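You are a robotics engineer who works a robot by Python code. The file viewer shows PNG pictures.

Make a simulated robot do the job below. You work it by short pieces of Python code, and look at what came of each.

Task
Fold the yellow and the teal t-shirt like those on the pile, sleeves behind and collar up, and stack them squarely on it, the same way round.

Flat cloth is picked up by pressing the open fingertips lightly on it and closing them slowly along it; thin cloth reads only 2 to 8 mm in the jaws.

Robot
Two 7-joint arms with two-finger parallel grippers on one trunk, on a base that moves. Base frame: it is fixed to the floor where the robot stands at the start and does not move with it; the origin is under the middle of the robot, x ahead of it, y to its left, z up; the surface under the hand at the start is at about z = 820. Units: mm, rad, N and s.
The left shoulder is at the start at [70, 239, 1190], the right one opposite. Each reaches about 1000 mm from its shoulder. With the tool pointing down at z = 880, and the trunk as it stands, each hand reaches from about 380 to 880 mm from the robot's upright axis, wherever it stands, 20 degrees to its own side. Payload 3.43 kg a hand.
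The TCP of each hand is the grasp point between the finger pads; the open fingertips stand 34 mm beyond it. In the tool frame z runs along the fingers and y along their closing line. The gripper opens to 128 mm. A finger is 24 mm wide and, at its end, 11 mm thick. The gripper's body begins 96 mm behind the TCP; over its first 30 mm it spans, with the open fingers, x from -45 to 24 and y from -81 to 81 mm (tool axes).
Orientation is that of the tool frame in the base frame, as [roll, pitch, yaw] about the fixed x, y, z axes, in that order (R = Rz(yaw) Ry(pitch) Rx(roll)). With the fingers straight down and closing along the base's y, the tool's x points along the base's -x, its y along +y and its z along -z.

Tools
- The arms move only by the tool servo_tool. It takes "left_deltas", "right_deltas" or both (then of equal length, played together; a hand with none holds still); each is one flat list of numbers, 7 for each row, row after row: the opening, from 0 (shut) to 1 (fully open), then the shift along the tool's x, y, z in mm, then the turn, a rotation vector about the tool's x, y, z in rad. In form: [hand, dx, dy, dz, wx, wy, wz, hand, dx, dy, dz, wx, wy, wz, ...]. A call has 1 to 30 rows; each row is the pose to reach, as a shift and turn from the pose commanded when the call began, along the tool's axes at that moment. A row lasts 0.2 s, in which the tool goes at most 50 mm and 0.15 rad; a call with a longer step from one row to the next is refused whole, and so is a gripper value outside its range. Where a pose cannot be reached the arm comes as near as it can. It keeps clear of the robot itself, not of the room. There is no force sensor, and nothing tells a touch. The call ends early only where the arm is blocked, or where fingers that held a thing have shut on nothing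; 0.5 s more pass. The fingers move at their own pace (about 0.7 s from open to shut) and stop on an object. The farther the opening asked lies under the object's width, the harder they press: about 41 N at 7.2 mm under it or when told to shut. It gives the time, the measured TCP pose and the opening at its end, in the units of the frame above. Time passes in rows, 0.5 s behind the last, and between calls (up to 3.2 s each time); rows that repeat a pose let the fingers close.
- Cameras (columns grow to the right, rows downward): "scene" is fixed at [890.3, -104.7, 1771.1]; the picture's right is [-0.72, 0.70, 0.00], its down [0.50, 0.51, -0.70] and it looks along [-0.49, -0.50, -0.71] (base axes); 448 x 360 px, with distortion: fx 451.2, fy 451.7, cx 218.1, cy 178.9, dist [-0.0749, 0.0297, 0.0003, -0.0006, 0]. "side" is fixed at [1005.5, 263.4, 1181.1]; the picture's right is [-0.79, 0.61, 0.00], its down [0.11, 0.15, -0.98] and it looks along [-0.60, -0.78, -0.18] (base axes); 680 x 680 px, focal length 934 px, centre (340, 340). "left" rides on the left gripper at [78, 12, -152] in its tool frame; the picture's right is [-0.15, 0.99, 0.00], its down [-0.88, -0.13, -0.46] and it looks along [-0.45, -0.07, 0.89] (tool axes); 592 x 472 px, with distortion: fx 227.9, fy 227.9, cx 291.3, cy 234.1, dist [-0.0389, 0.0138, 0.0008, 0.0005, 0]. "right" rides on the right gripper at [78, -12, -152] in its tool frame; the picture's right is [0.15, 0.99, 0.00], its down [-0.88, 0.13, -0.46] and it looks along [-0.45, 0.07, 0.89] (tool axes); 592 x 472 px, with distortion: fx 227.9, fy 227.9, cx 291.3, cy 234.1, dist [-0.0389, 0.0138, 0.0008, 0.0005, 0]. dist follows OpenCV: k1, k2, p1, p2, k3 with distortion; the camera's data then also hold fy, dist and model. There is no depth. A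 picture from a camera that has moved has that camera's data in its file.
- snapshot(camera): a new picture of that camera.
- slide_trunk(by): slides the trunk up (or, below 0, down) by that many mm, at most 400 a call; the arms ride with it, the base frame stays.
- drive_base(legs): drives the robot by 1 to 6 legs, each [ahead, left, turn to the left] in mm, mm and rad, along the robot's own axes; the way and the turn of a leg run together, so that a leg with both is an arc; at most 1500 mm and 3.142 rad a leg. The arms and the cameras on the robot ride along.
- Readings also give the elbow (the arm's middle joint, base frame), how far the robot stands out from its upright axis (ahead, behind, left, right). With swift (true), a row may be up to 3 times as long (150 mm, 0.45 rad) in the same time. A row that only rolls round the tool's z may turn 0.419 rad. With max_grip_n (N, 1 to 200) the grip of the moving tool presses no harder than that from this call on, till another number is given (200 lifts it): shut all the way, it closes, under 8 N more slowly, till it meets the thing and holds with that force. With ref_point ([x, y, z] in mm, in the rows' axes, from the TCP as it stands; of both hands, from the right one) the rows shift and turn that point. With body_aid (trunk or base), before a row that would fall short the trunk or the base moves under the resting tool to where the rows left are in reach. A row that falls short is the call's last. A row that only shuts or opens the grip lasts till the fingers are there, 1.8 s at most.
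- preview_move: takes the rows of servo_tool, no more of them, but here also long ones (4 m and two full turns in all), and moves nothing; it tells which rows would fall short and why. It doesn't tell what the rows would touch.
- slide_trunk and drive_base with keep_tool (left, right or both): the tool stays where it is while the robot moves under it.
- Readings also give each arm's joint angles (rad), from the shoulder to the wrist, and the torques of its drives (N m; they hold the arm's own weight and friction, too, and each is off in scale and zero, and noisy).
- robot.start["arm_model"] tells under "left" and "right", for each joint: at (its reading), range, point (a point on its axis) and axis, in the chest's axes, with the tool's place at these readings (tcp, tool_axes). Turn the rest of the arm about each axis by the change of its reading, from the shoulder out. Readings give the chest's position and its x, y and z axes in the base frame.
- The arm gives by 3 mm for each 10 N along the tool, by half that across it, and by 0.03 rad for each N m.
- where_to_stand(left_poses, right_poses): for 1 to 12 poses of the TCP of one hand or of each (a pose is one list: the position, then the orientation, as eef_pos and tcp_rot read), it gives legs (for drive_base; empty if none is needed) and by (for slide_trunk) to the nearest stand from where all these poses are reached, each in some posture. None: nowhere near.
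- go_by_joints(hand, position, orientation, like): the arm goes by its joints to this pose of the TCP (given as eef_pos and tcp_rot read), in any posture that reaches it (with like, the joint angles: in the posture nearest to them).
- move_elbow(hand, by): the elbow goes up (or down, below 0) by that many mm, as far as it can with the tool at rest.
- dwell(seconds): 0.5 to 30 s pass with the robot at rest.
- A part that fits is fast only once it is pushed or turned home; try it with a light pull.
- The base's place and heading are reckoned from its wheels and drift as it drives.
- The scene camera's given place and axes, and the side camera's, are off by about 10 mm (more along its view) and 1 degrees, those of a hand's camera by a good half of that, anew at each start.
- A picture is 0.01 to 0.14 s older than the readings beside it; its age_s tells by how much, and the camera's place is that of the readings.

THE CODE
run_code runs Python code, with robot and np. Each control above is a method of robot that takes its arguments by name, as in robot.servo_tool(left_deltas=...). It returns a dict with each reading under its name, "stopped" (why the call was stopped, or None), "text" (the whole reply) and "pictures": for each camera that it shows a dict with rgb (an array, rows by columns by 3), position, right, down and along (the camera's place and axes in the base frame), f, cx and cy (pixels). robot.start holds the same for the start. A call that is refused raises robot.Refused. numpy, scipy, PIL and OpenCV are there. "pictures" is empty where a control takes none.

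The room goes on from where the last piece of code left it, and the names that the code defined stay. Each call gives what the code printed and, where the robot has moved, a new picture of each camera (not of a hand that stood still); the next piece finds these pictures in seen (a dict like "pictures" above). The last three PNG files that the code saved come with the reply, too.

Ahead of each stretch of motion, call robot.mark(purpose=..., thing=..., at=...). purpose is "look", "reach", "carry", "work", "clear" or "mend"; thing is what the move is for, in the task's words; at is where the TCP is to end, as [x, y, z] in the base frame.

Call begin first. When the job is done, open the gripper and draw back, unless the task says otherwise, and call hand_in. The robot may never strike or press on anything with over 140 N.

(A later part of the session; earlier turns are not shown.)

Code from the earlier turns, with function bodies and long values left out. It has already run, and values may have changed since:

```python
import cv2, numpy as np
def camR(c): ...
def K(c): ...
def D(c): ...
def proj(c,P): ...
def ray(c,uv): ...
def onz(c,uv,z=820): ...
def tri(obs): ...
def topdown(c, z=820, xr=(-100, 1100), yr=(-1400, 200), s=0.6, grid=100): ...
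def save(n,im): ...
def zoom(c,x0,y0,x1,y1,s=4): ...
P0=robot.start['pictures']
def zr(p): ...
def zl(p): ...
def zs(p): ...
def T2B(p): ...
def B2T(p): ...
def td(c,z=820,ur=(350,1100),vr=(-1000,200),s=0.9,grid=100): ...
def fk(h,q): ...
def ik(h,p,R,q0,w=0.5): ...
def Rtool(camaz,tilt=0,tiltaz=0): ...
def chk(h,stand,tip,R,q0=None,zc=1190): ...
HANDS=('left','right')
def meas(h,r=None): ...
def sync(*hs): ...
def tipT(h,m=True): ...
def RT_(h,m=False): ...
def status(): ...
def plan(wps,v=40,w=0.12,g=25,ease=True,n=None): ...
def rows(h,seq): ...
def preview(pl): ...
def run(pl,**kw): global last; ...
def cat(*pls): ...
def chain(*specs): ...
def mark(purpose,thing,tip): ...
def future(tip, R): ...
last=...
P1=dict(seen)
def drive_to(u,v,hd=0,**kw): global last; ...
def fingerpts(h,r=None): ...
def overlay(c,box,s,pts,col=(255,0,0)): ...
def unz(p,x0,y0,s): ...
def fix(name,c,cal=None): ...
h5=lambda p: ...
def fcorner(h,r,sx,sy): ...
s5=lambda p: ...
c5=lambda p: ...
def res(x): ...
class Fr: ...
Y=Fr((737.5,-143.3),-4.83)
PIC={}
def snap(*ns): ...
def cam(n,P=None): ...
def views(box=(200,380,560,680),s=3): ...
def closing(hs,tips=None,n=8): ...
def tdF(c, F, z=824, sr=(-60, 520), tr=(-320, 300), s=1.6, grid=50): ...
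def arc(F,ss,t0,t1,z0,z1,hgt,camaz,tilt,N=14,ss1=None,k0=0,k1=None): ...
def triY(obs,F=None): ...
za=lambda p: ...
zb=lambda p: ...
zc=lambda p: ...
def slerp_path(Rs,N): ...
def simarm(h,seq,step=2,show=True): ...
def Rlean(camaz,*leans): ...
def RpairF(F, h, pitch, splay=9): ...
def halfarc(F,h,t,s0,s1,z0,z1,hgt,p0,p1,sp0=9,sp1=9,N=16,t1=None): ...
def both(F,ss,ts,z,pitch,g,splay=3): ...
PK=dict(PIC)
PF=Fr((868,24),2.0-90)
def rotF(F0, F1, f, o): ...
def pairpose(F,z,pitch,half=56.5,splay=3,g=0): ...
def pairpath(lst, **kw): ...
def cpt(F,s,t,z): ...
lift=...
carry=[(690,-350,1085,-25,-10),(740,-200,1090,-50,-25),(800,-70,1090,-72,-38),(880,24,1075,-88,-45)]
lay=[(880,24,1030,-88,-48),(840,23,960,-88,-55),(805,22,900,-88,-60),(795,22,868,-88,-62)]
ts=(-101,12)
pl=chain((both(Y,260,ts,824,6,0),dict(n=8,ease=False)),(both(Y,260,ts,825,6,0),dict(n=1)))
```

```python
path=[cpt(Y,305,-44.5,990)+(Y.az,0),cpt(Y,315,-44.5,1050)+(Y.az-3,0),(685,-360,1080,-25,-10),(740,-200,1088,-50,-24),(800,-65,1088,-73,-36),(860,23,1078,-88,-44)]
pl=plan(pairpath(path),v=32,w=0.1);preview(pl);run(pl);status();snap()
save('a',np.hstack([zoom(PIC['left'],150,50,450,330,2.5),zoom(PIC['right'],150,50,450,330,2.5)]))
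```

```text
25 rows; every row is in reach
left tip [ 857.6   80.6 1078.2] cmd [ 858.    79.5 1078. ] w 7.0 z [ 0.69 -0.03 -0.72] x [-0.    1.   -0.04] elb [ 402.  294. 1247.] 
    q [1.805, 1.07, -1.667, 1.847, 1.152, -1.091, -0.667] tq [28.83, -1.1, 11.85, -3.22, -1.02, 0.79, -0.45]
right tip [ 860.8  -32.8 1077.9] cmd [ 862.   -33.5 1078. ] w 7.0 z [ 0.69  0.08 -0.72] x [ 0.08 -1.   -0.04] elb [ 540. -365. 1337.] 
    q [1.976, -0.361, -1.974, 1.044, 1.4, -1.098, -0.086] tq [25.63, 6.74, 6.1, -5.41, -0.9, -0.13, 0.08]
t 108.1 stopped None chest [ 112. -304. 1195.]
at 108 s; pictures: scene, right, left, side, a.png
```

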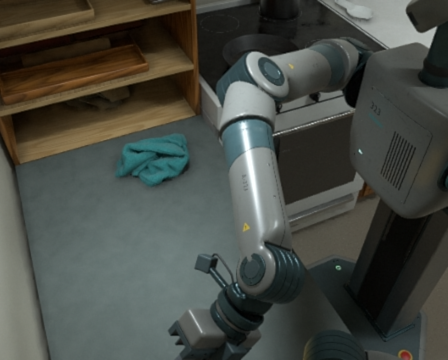

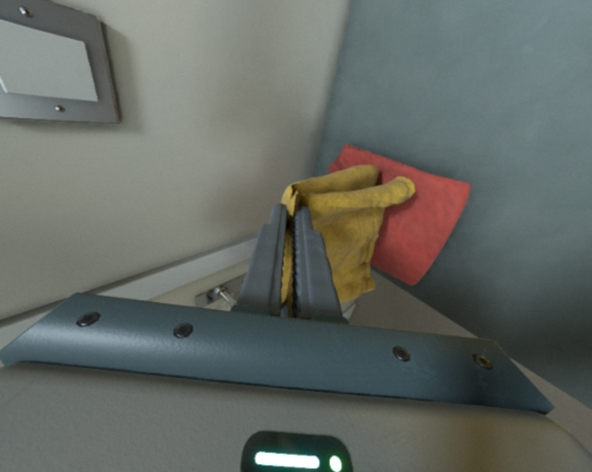

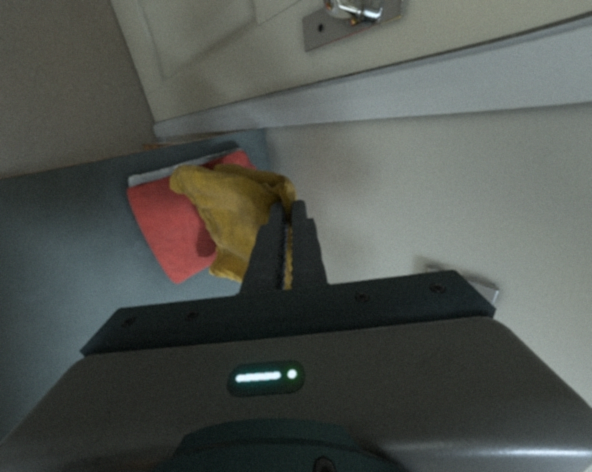

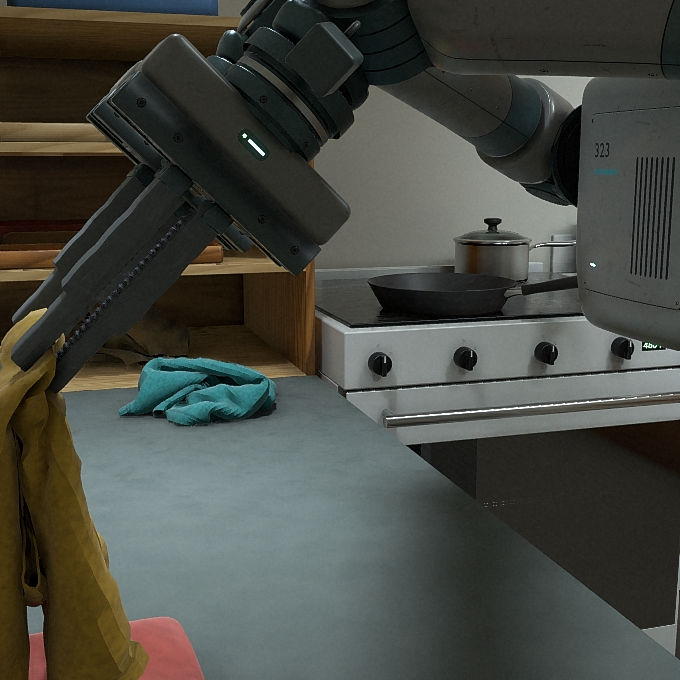

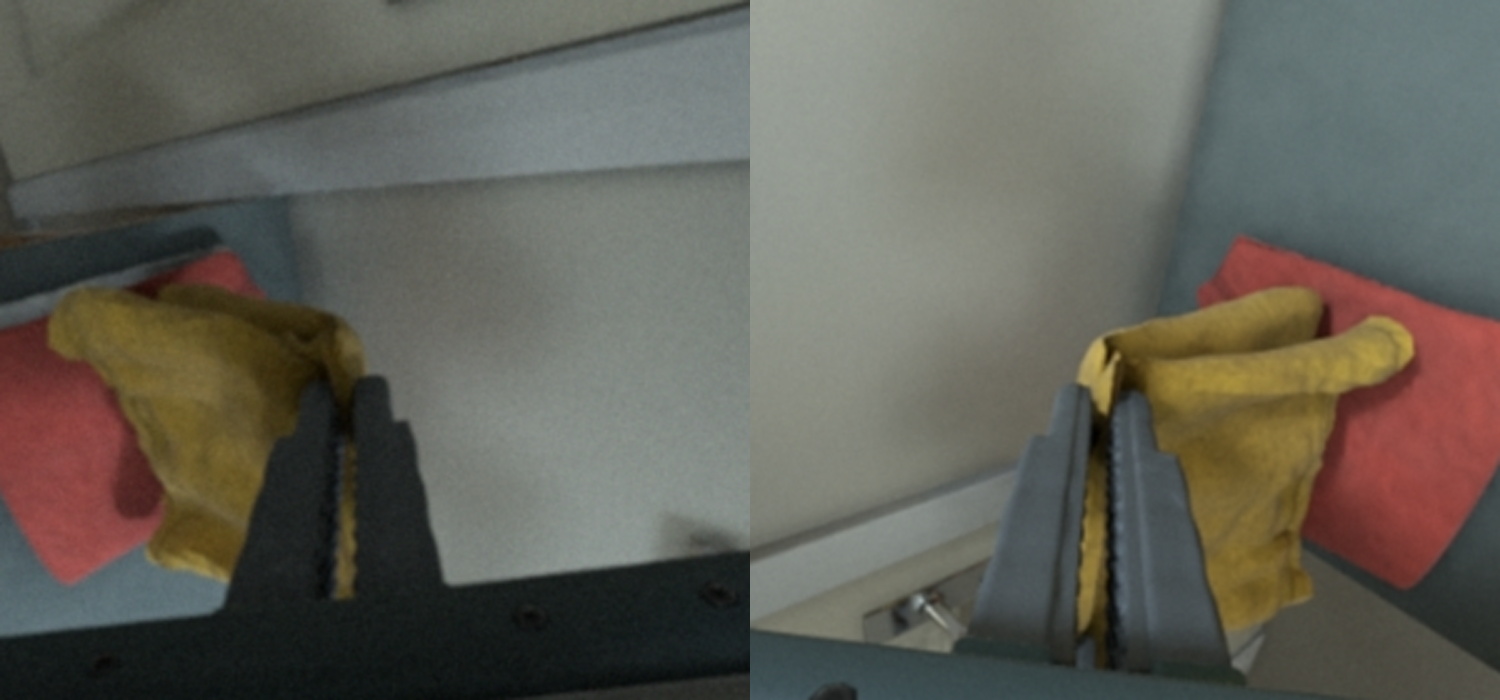

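```python
snap();PH=dict(PIC)
zl2=lambda p:unz(p,150,50,2.5);zr2=lambda p:unz((p[0]-750,p[1]),150,50,2.5)
print('hem L');triY([('left',zl2((55,335))),('right',zr2((1310,595)))])
print('hem R');triY([('left',zl2((150,553))),('right',zr2((1412,345))),('side',(147,657))])
print('red near R');triY([('left',zl2((70,585))),('right',(470,184)),('side',(174,619))])
print('red near L');triY([('left',(127,189)),('right',(416,285))])
print('switch');triY([('left',(424,265)),('right',(120,122))])
save('a',np.hstack([td(cam('left'),853,(720,1060),(-130,180),2,50),td(cam('right'),853,(720,1060),(-130,180),2,50)]))
def wallview(c,v,ur=(740,1060),zr=(820,1120),s=2):
    U=np.arange(ur[0],ur[1],1/s);Z=np.arange(zr[1],zr[0],-1/s);UU,ZZ=np.meshgrid(U,Z)
    uv=proj(c,T2B(np.stack([UU,np.full_like(UU,v),ZZ],-1))).astype(np.float32)
    im=cv2.remap(c['rgb'],uv[...,0],uv[...,1],cv2.INTER_CUBIC).copy()
    for u in range(750,ur[1],50): cv2.line(im,(int((u-ur[0])*s),0),(int((u-ur[0])*s),im.shape[0]),(200,200,200),1);cv2.putText(im,str(u),(int((u-ur[0])*s)+2,12),0,.4,(255,255,255),1)
    for z in range(850,zr[1],50): cv2.line(im,(0,int((zr[1]-z)*s)),(im.shape[1],int((zr[1]-z)*s)),(200,200,200),1);cv2.putText(im,str(z),(2,int((zr[1]-z)*s)-2),0,.4,(255,255,255),1)
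    return im
save('b',np.hstack([wallview(cam('side'),108),wallview(cam('right'),-62)]))
```

```text
hem L
[809.  102.8 915.4]  [2.3 2.3]
hem R
[818.1 -49.1 860.4]  [24.5 11.5 29.9]
red near R
[774.3 -69.7 853.5]  [3.6 2.3 1.4]
red near L
[767.2  99.7 850. ]  [3.4 3.4]
switch
[1056.1  -68.  1147. ]  [1.9 1.9]
at 109 s; pictures: a.png, b.png
```

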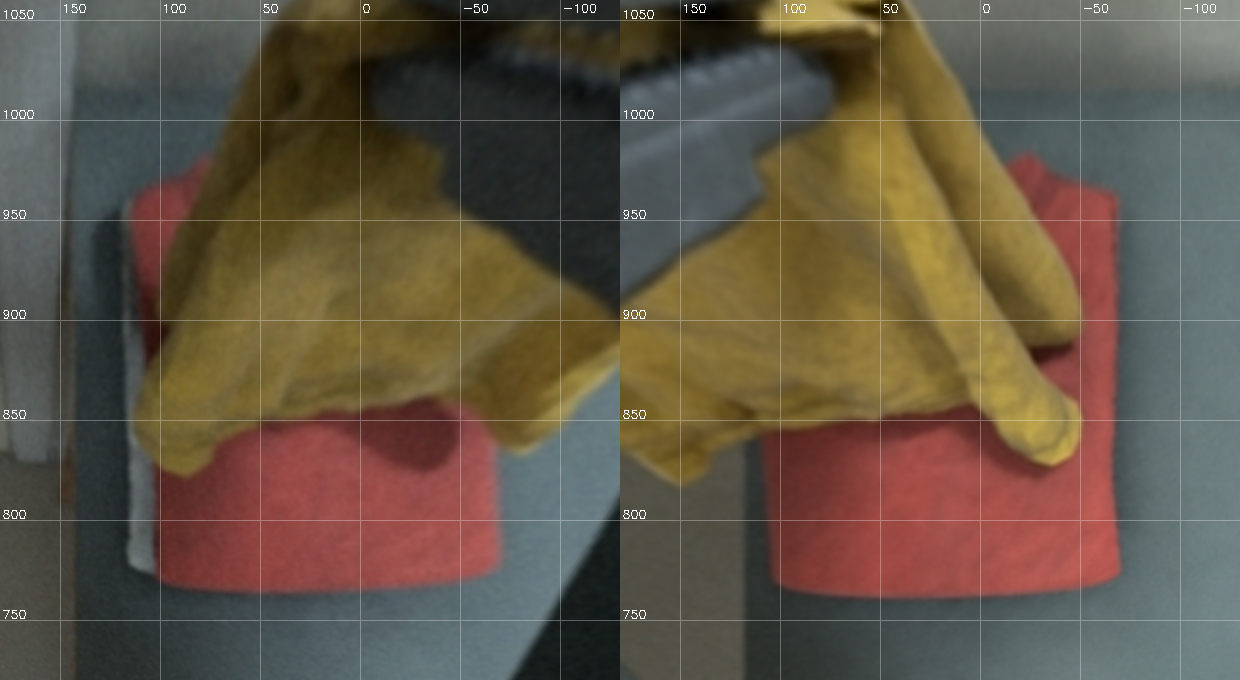

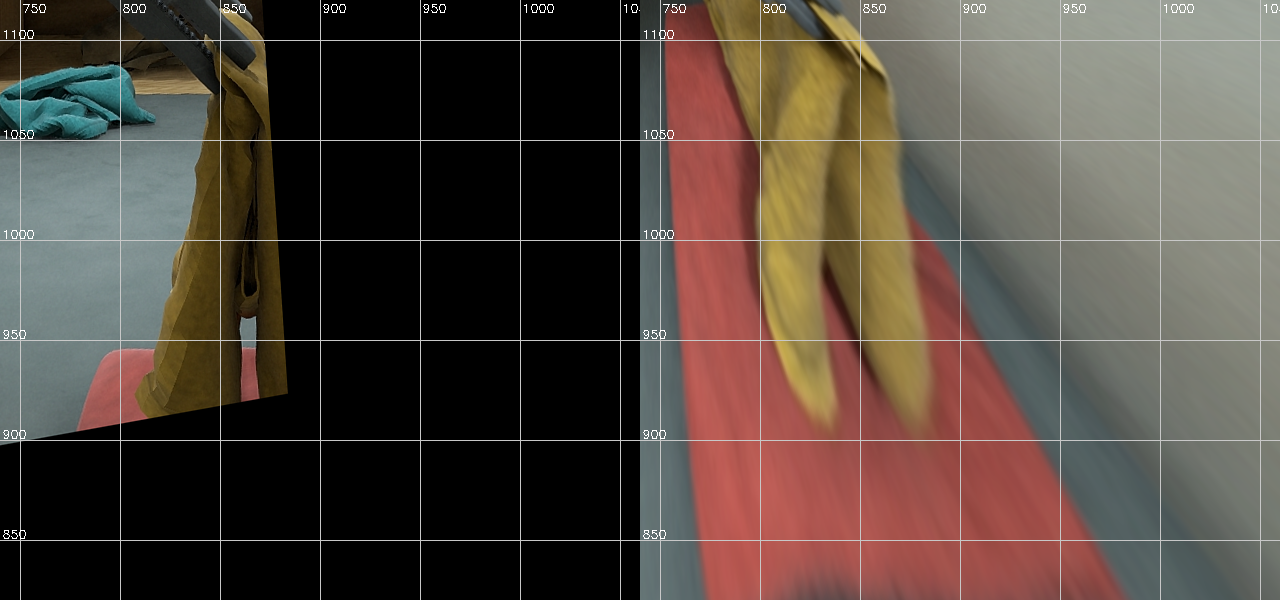

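```python
mark('carry','folded yellow t-shirt',(785,22,868))
drive_to(145,-190,0,keep_tool='both');status()
path=[(940,26,1068,-88,-48),(995,28,1045,-88,-52)]
lay=[(975,27,1024,-88,-52),(935,26,1008,-88,-53),(885,24,975,-88,-55),(840,23,935,-88,-58),(805,21,898,-88,-60),(785,21,872,-88,-62)]
pl=chain((pairpath(path),dict(v=30)),(pairpath(lay),dict(v=25)));preview(pl)
```

```text
base [ 149.2 -192.7    0. ] -0.3972975066573064 None
left tip [ 857.4   81.8 1077.8] cmd [ 857.4   81.8 1077.8] w 7.0 z [ 0.69 -0.03 -0.72] x [-0.    1.   -0.04] elb [ 489.  375. 1260.] 
    q [1.819, 0.939, -1.662, 2.061, 1.047, -1.26, -0.328] tq [29.68, -0.78, 11.07, -2.46, -1.18, 0.39, -0.33]
right tip [ 861.2  -31.6 1077.9] cmd [ 861.2  -31.6 1077.9] w 7.0 z [ 0.69  0.08 -0.72] x [ 0.07 -1.   -0.04] elb [ 592. -363. 1391.] 
    q [2.086, -0.091, -1.997, 1.557, 1.285, -1.101, 0.166] tq [24.3, 5.33, 7.35, -5.37, -0.79, -0.32, -0.03]
t 112.3 stopped None chest [ 152. -187. 1194.]
19 rows; every row is in reach
at 112 s; pictures: scene, side
```

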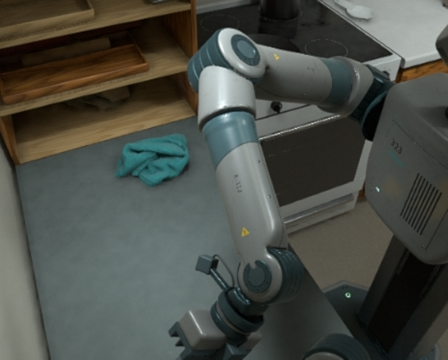

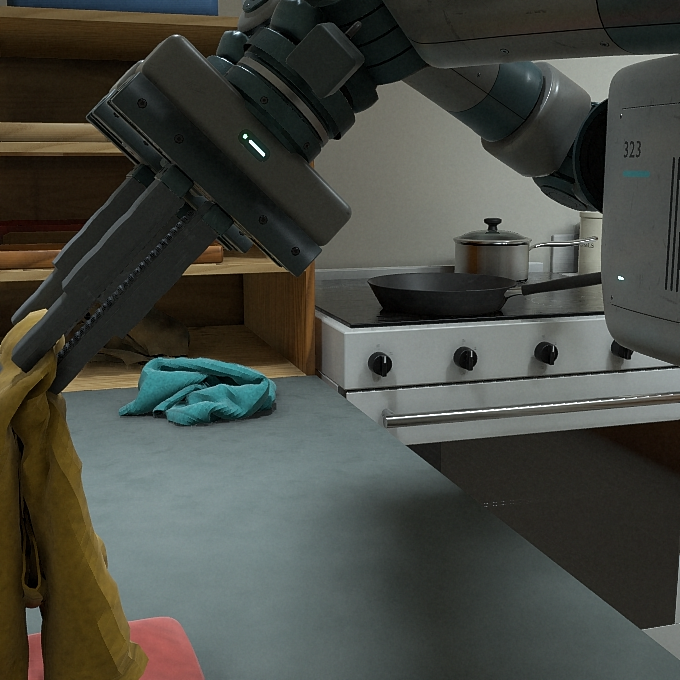

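```python
path=[(940,27,1074,-88,-48),(990,28,1064,-88,-52),(997,28,1042,-88,-52),(980,28,1024,-88,-52),(940,27,1008,-88,-53)]
run(plan(pairpath(path),v=22));status();snap()
save('a',np.hstack([zoom(PIC['left'],130,80,380,330,3),zoom(PIC['right'],230,80,480,330,3)]))
save('b',np.hstack([wallview(cam('left'),110),wallview(cam('right'),-60)]))
```

```text
left tip [ 937.6   83.4 1008. ] cmd [ 938.    83.5 1008. ] w 6.8 z [ 0.8  -0.02 -0.6 ] x [ 0.    1.   -0.03] elb [ 517.  358. 1204.] 
    q [1.616, 0.88, -1.688, 1.908, 0.693, -1.068, -0.253] tq [32.19, 1.55, 11.23, -1.62, -1.36, 0.48, -0.48]
right tip [ 941.8  -29.7 1008.3] cmd [ 942.   -29.5 1008. ] w 7.0 z [ 0.79  0.08 -0.6 ] x [ 0.08 -1.   -0.03] elb [ 616. -339. 1321.] 
    q [1.92, -0.15, -2.135, 1.396, 0.986, -1.007, 0.274] tq [27.14, 3.16, 7.17, -4.88, -0.69, -0.31, -0.07]
t 116.2 stopped None chest [ 152. -187. 1194.]
at 116 s; pictures: scene, right, left, side, a.png, b.png
```

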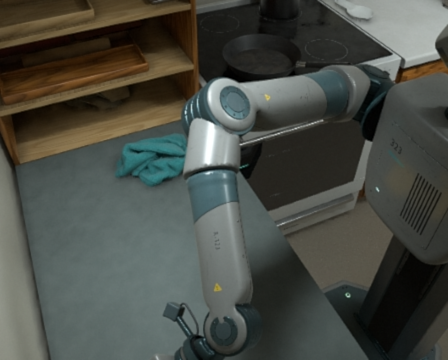

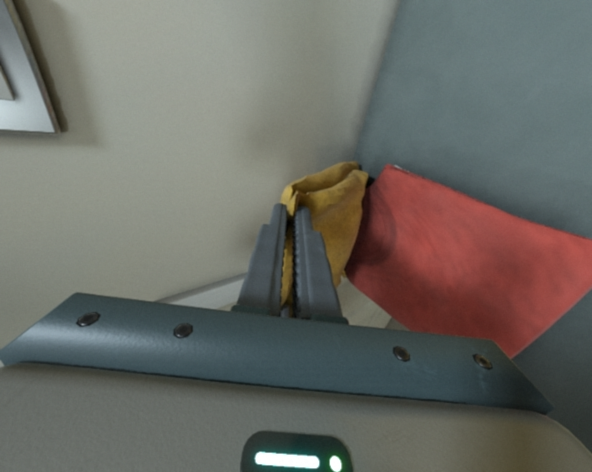

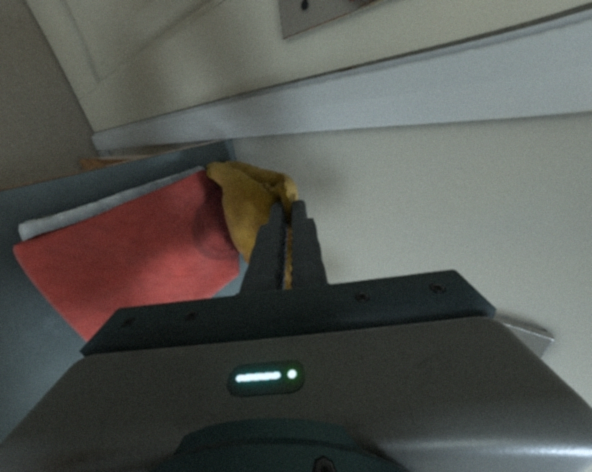

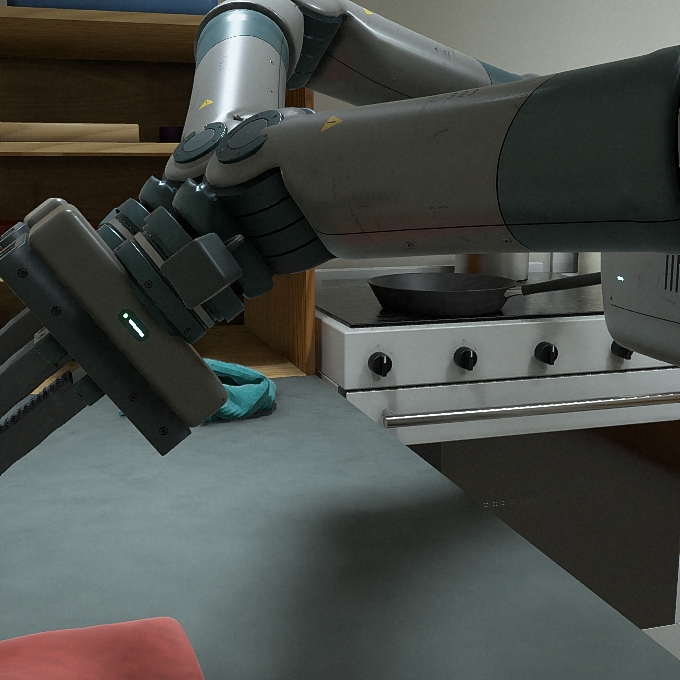

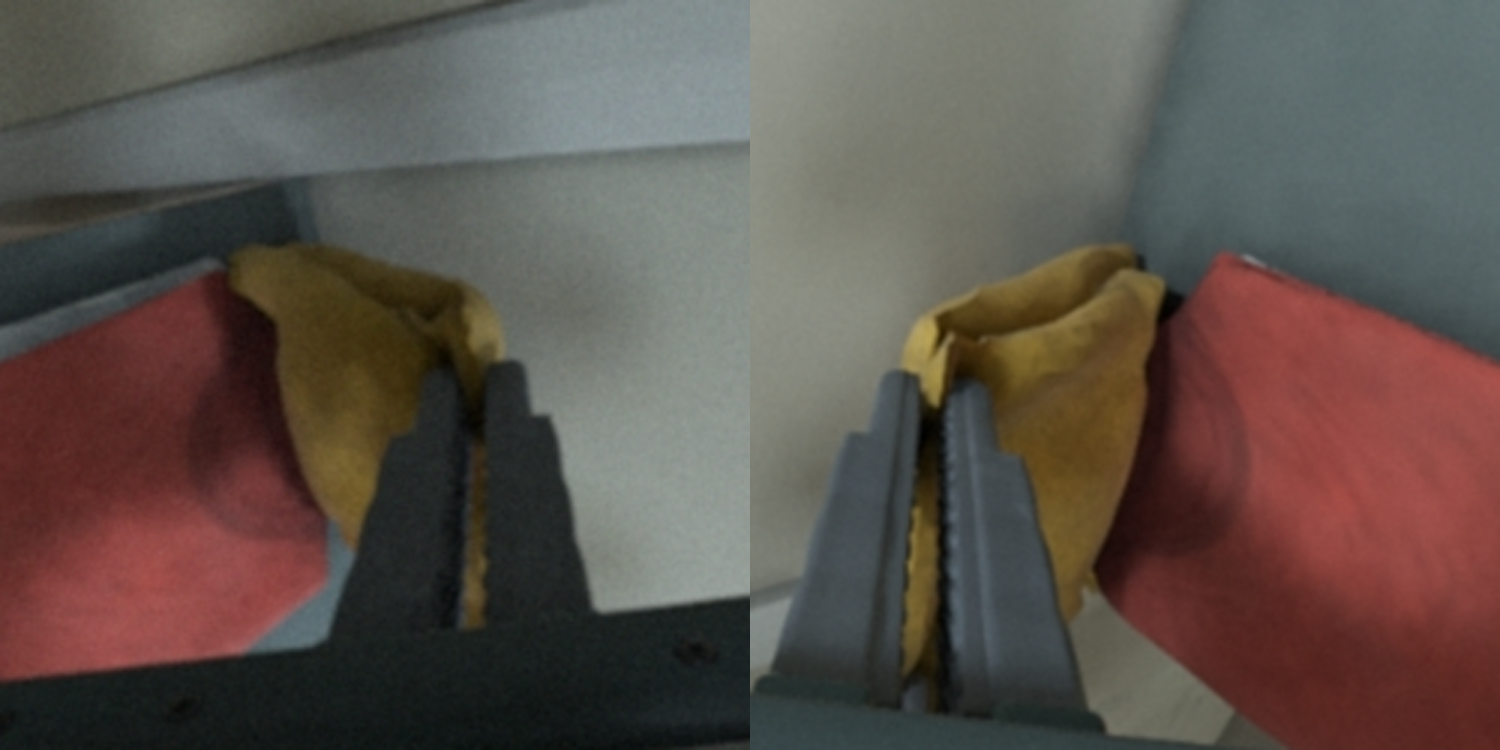

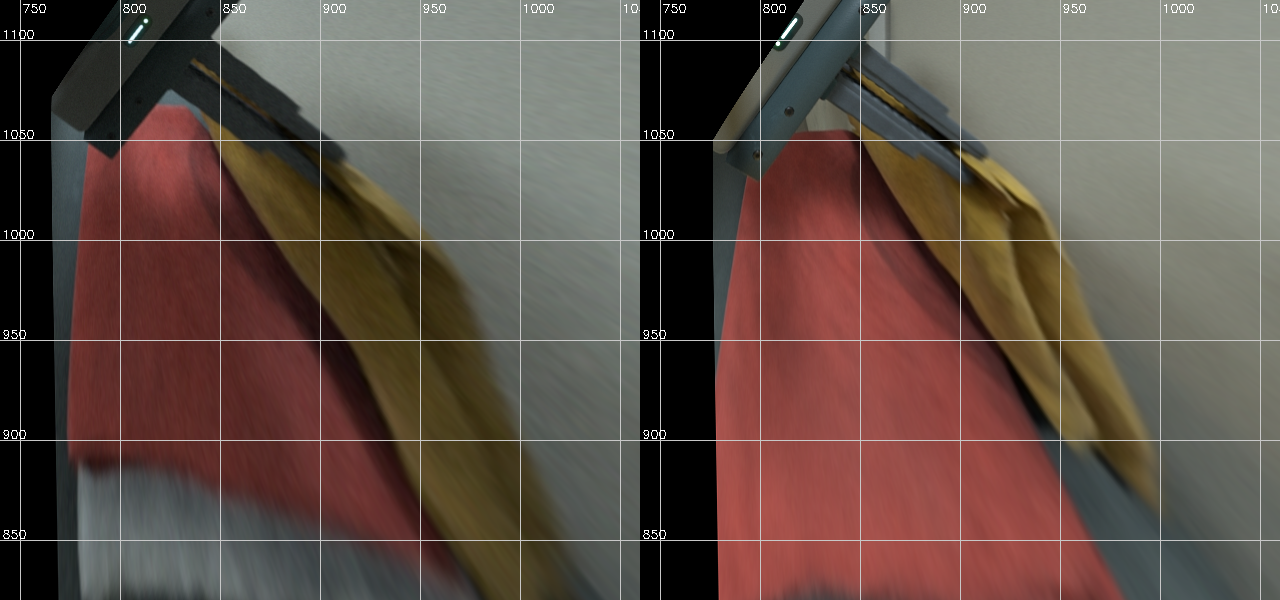

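```python
path=[(900,25,1002,-88,-54),(860,24,982,-88,-56),(828,23,948,-88,-58),(806,22,912,-88,-60)]
run(plan(pairpath(path),v=20));status();snap()
save('a',np.hstack([zoom(PIC['left'],130,80,380,330,3),zoom(PIC['right'],230,80,480,330,3)]))
save('b',np.hstack([td(cam('left'),868,(720,1060),(-130,180),2,50),td(cam('right'),868,(720,1060),(-130,180),2,50)]))
```

```text
left tip [803.8  79.1 912.7] cmd [804.   78.5 912. ] w 6.8 z [ 0.87 -0.02 -0.5 ] x [ 0.01  1.   -0.02] elb [ 465.  395. 1130.] 
    q [1.339, 1.011, -1.772, 2.307, 0.122, -1.262, 0.087] tq [24.76, 3.63, 9.93, -1.08, -1.46, 0.06, -0.29]
right tip [808.1 -34.8 911.9] cmd [808.  -34.5 912. ] w 6.8 z [ 0.86  0.08 -0.5 ] x [ 0.08 -1.   -0.03] elb [ 632. -334. 1236.] 
    q [1.71, -0.162, -2.126, 1.792, 0.578, -1.466, 0.66] tq [24.78, 0.67, 8.2, -1.99, -0.79, -0.68, -0.06]
t 119.5 stopped None chest [ 151. -187. 1195.]
at 120 s; pictures: scene, right, left, side, a.png, b.png
```

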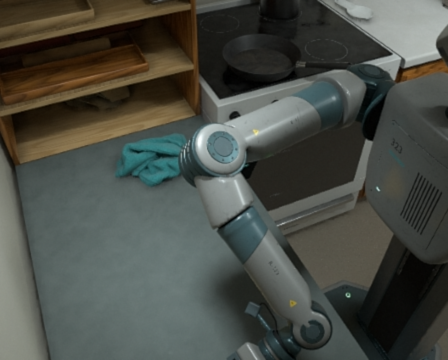

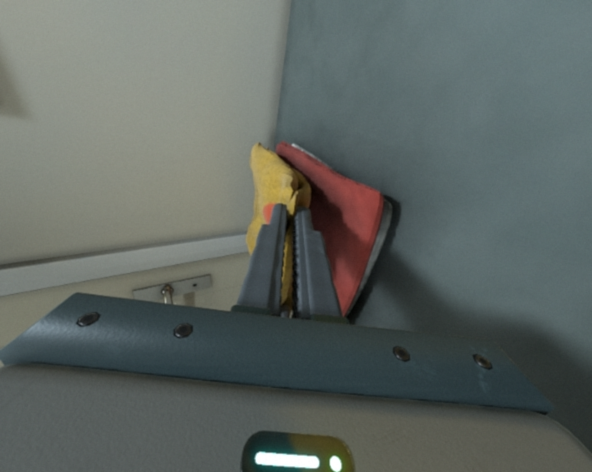

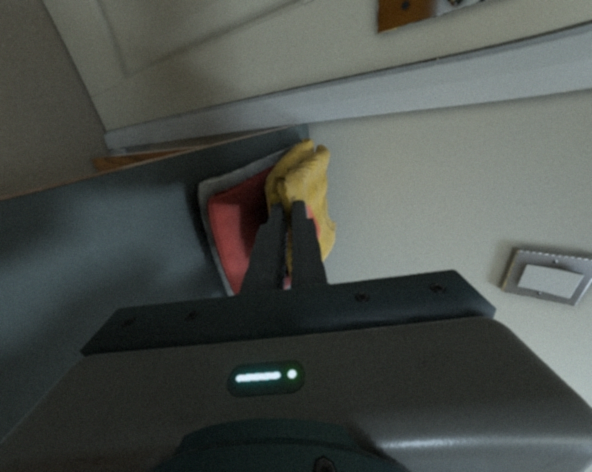

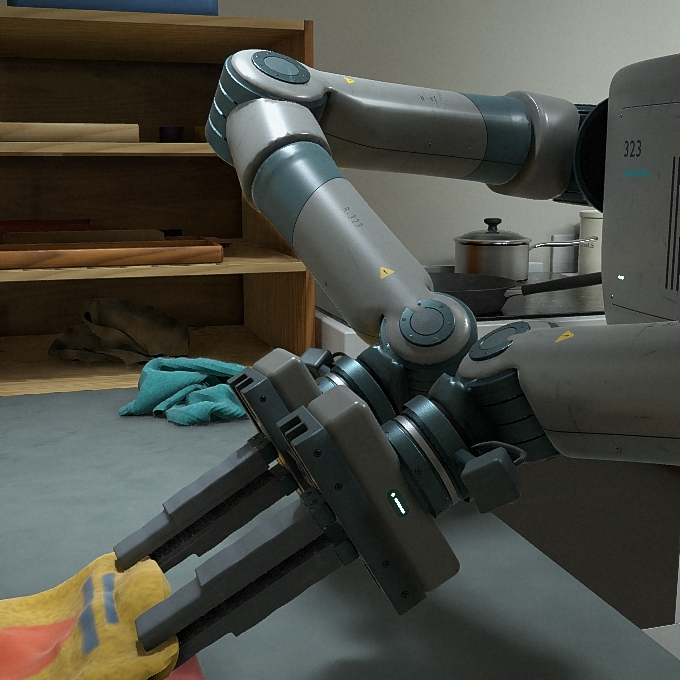

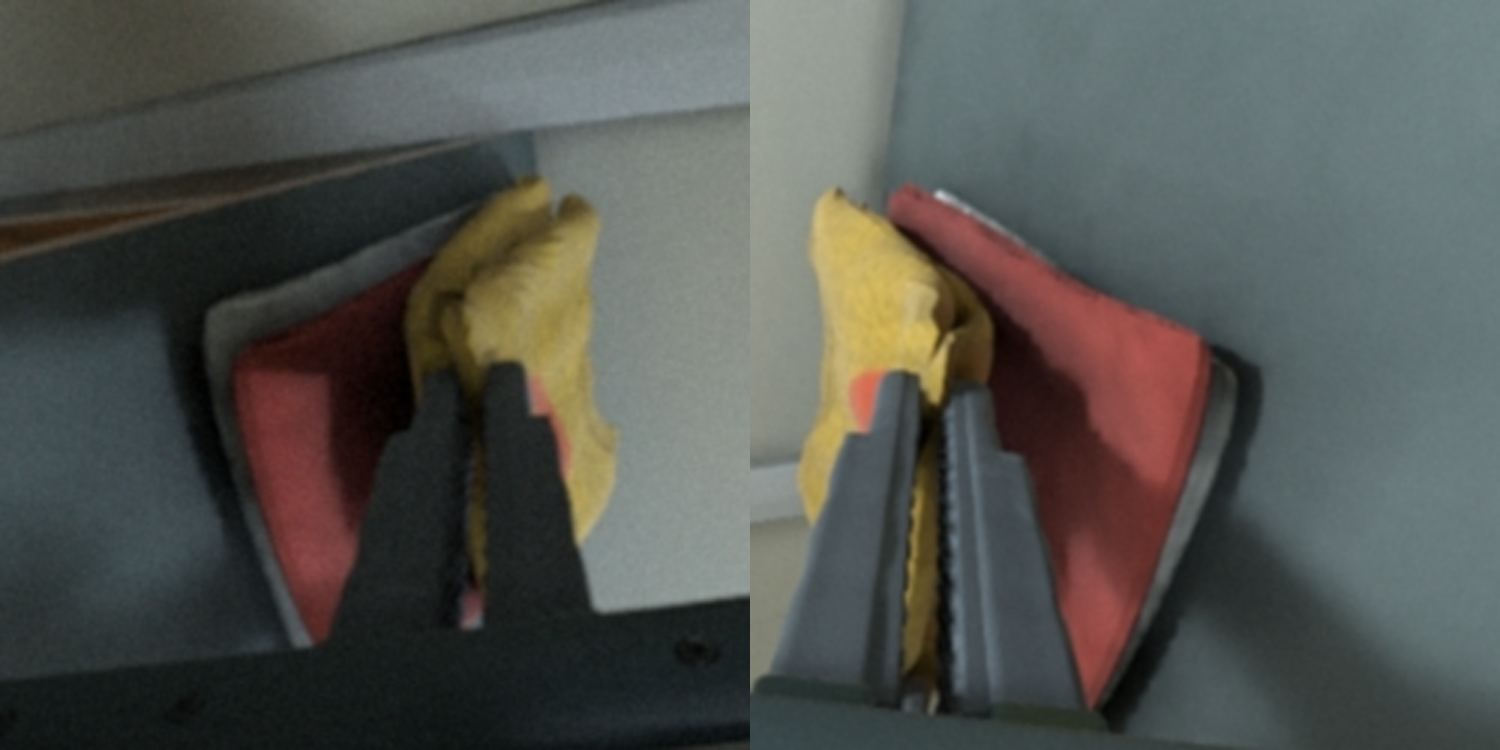

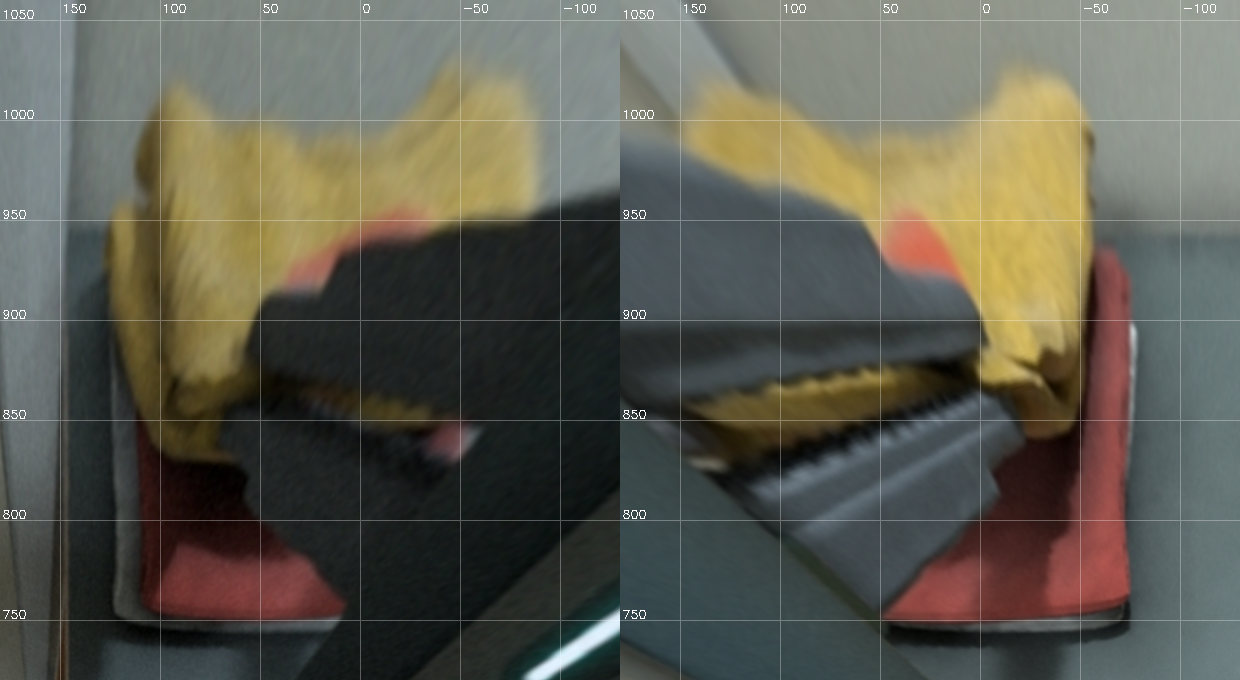

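```python
run(plan(pairpath([(794,19,888,-88,-61),(787,18,874,-88,-62)]),v=12));status()
mark('clear','folded yellow t-shirt',(720,18,900))
pl=chain((pairpath([(786,18,876,-88,-62)],g=24),dict(n=2)),(pairpath([(765,17,880,-88,-62),(742,16,887,-88,-60)],g=24),dict(v=14,ease=False)),(pairpath([(715,15,930,-88,-48),(730,10,1000,-88,-25)],g=30),dict(v=35)))
run(pl);status();snap()
save('a',np.hstack([zoom(PIC['left'],150,60,450,330,2.5),zoom(PIC['right'],150,60,450,330,2.5)]))
save('b',np.hstack([td(cam('left'),872,(720,1060),(-130,180),2,50),td(cam('right'),872,(720,1060),(-130,180),2,50)]))
```

```text
left tip [784.9  75.3 874.6] cmd [785.   74.5 874. ] w 6.8 z [ 0.88 -0.02 -0.47] x [ 0.01  1.   -0.02] elb [ 458.  392. 1100.] 
    q [1.225, 1.0, -1.801, 2.309, -0.061, -1.288, 0.155] tq [23.13, 4.7, 8.49, -0.9, -1.53, -0.06, -0.33]
right tip [788.7 -38.4 874. ] cmd [789.  -38.5 874. ] w 6.8 z [ 0.88  0.09 -0.47] x [ 0.08 -1.   -0.03] elb [ 634. -333. 1186.] 
    q [1.595, -0.164, -2.145, 1.806, 0.45, -1.564, 0.681] tq [23.38, 0.02, 7.61, -0.32, -0.74, -0.69, -0.14]
t 124.6 stopped None chest [ 151. -187. 1194.]
left tip [ 727.6   66.6 1000.2] cmd [ 728.    66.5 1000. ] w 28.8 z [ 0.42 -0.04 -0.91] x [-0.01  1.   -0.05] elb [ 479.  387. 1237.] 
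    q [1.737, 0.984, -1.609, 2.257, 1.292, -1.429, -0.25] tq [25.31, -1.06, 10.18, -2.57, -0.97, 0.58, -0.23]
right tip [ 732.   -46.9 1000.2] cmd [ 732.   -46.5 1000. ] w 28.8 z [ 0.42  0.07 -0.9 ] x [ 0.06 -1.   -0.04] elb [ 635. -402. 1283.] 
    q [1.785, 0.009, -1.66, 1.766, 1.319, -1.459, 0.168] tq [24.16, 2.06, 9.57, -1.81, -0.51, -0.08, -0.04]
t 128.4 stopped None chest [ 151. -188. 1194.]
at 128 s; pictures: scene, right, left, side, a.png, b.png
```

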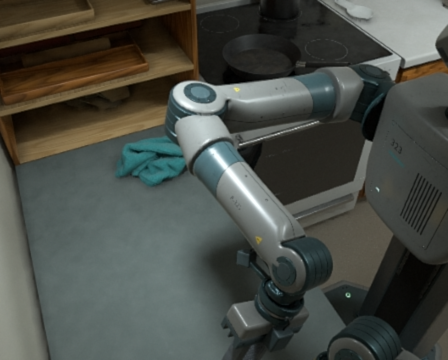

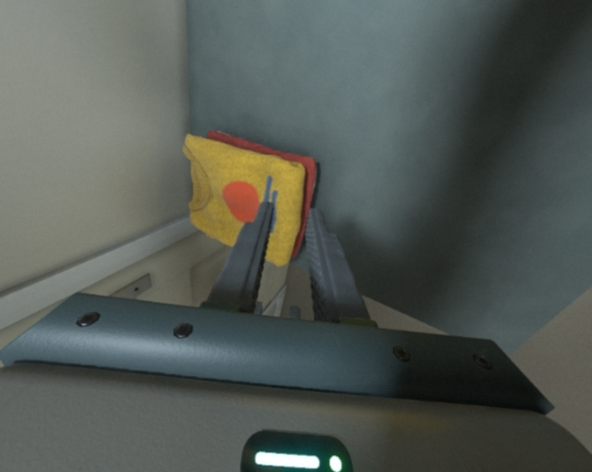

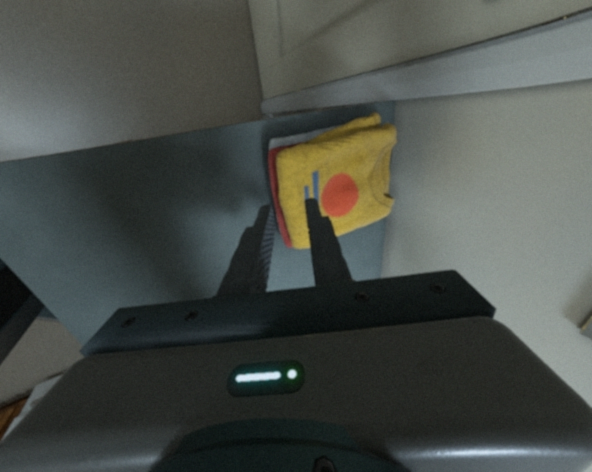

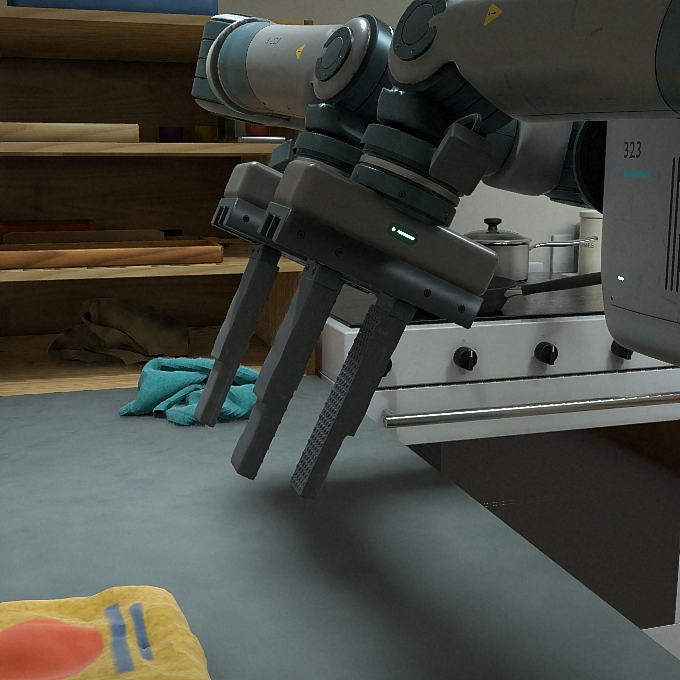

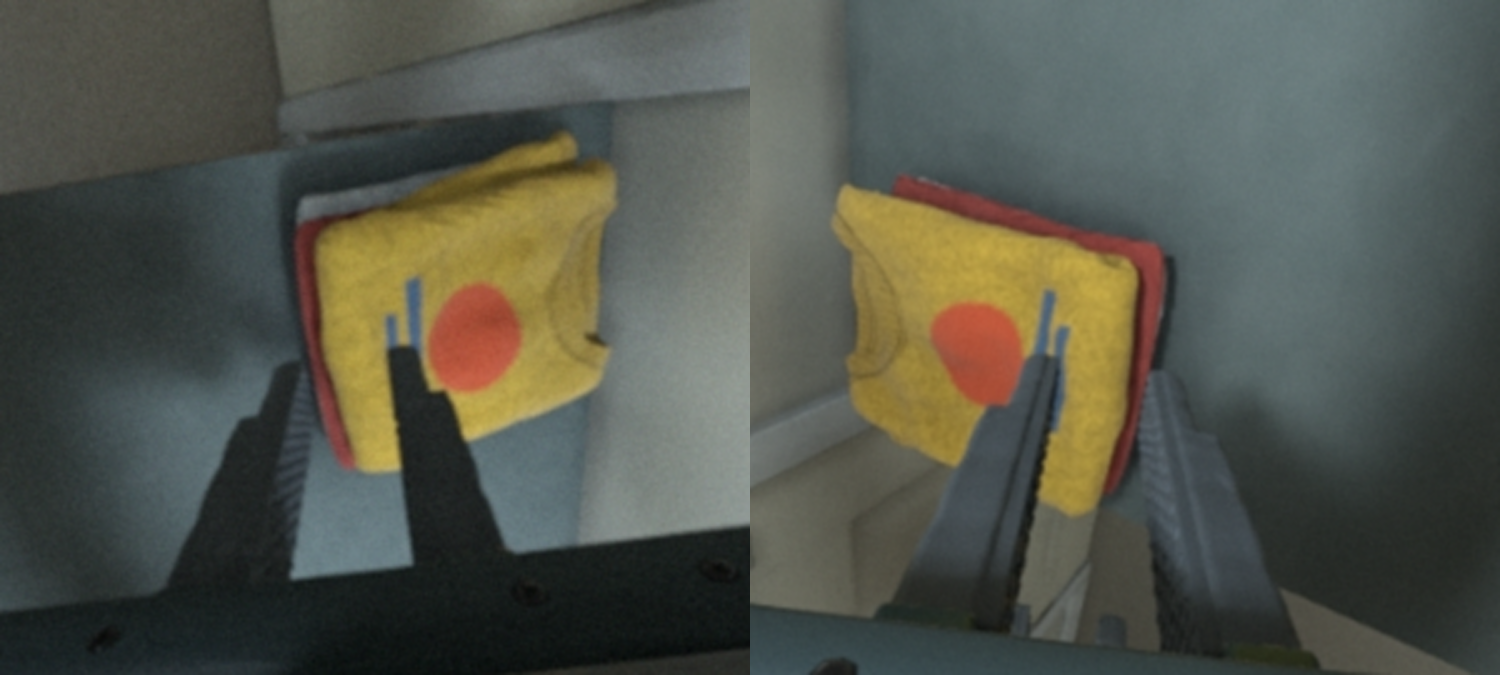

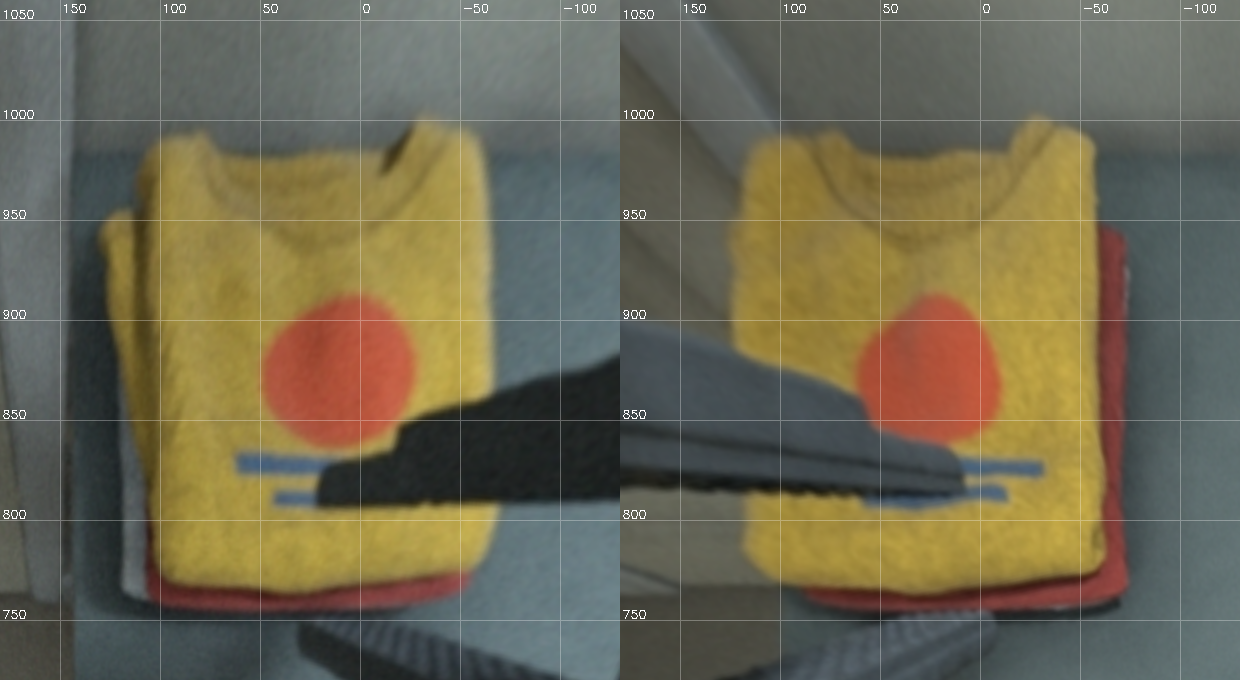

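```python
PY=dict(PIC)
def enh(im,g=1.0):
    lab=cv2.cvtColor(im,cv2.COLOR_RGB2LAB);l=cv2.createCLAHE(3.0,(3,3)).apply(lab[...,0]);lab[...,0]=l
    return cv2.cvtColor(lab,cv2.COLOR_LAB2RGB)
save('a',enh(zoom(P1['side'],110,345,290,435,7)))
save('b',np.hstack([enh(zoom(P1['scene'],108,120,198,200,8)),enh(cv2.resize(zoom(P0['right'],0,0,90,135,1),(427,640),interpolation=cv2.INTER_CUBIC))]))
save('c',np.hstack([enh(td(cam(n,P),850,(470,800),(-950,-660),1.5,50)) for n,P in(('scene',P1),('left',PK),('right',PK))]))
```

```text
at 128 s; pictures: a.png, b.png, c.png
```

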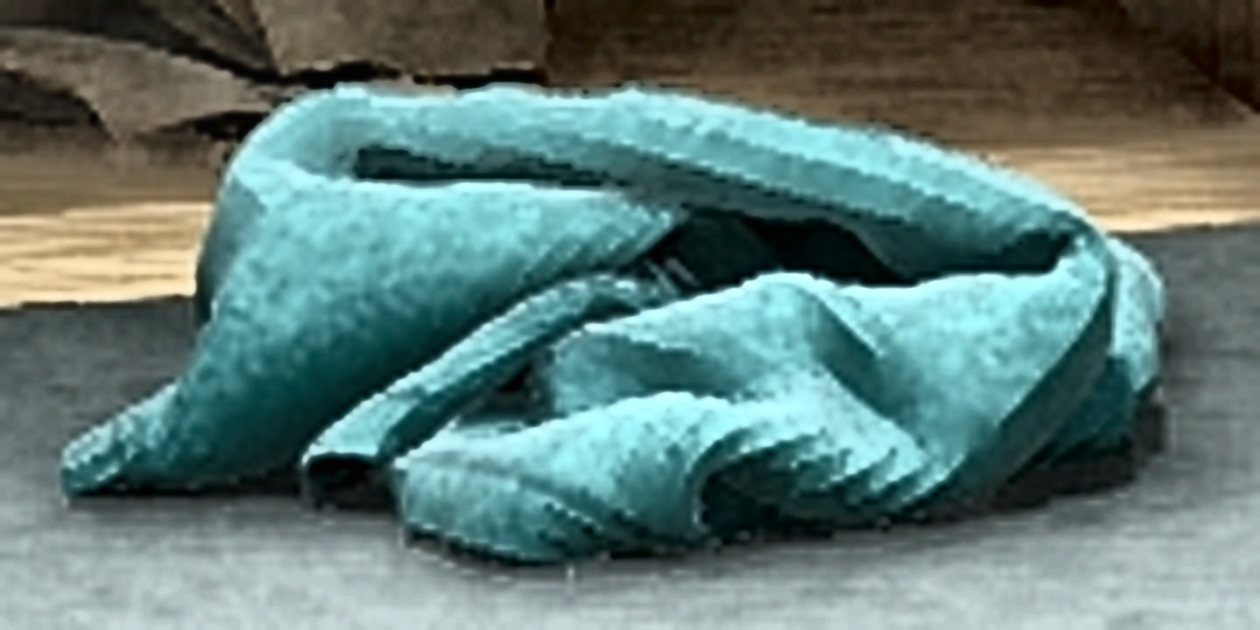

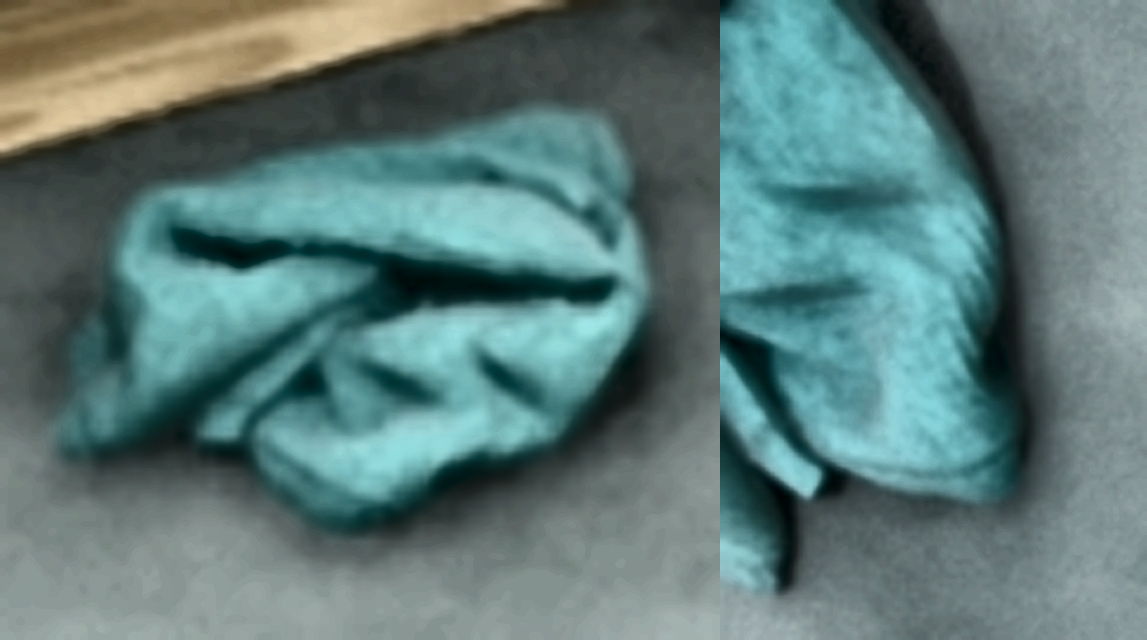

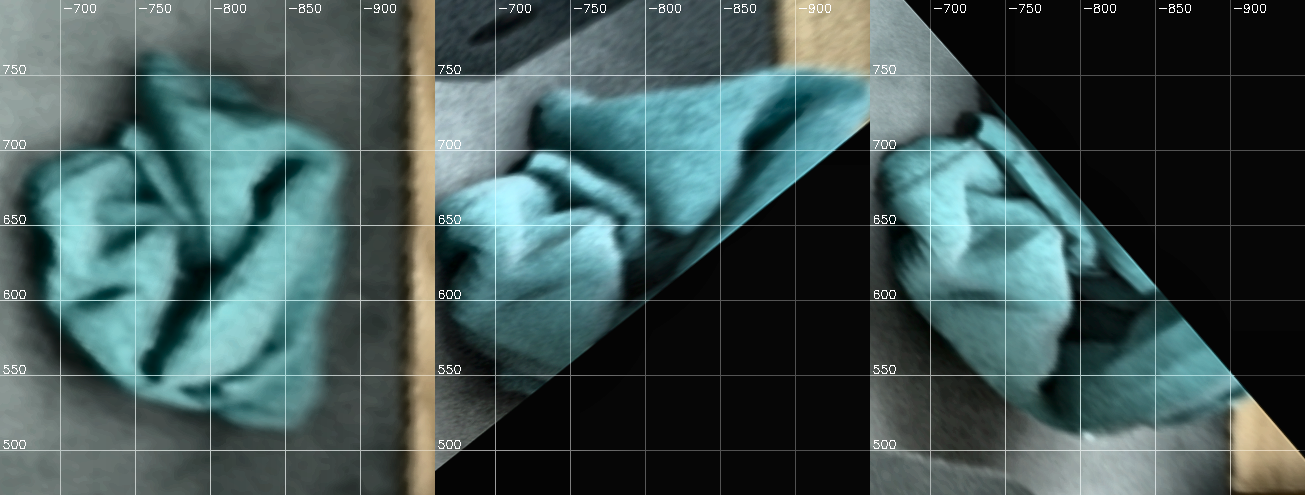

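```python
mark('reach','teal t-shirt',(690,-765,960))
pl=plan({'right':[((700,-400,1010),Rtool(-125,10,0),70),((675,-765,965),Rtool(200),110)]},v=45,w=0.14);preview(pl)
o=simarm('right',pl['right'],4)
```

```text
18 rows; every row is in reach
[ 730.  -68. 1001.] e 0.0 elb [ 637. -419. 1281.] wr [ 620.  -83. 1247.] [ 1.78  0.06 -1.66  1.8   1.33 -1.46  0.19]
[ 715. -237. 1005.] e 0.0 elb [ 609. -577. 1281.] wr [ 635. -240. 1263.] [ 1.79  0.43 -1.64  2.04  1.46 -1.5   0.35]
[ 700. -407. 1009.] e 0.0 elb [ 522. -718. 1266.] wr [ 653. -406. 1275.] [ 1.8   0.82 -1.63  2.1   1.6  -1.53  0.32]
[ 688. -575.  988.] e 0.0 elb [ 417. -802. 1237.] wr [ 664. -572. 1257.] [ 1.78  1.15 -1.67  2.    1.62 -1.57  0.18]
[ 676. -744.  968.] e 0.0 elb [ 348. -833. 1218.] wr [ 674. -743. 1238.] [ 1.76  1.33 -1.7   1.7   1.62 -1.61 -0.02]
[ 675. -765.  965.] e 0.0 elb [ 345. -834. 1217.] wr [ 675. -765. 1235.] [ 1.76  1.34 -1.7   1.64  1.62 -1.62 -0.05]
at 128 s; pictures: scene, side
```

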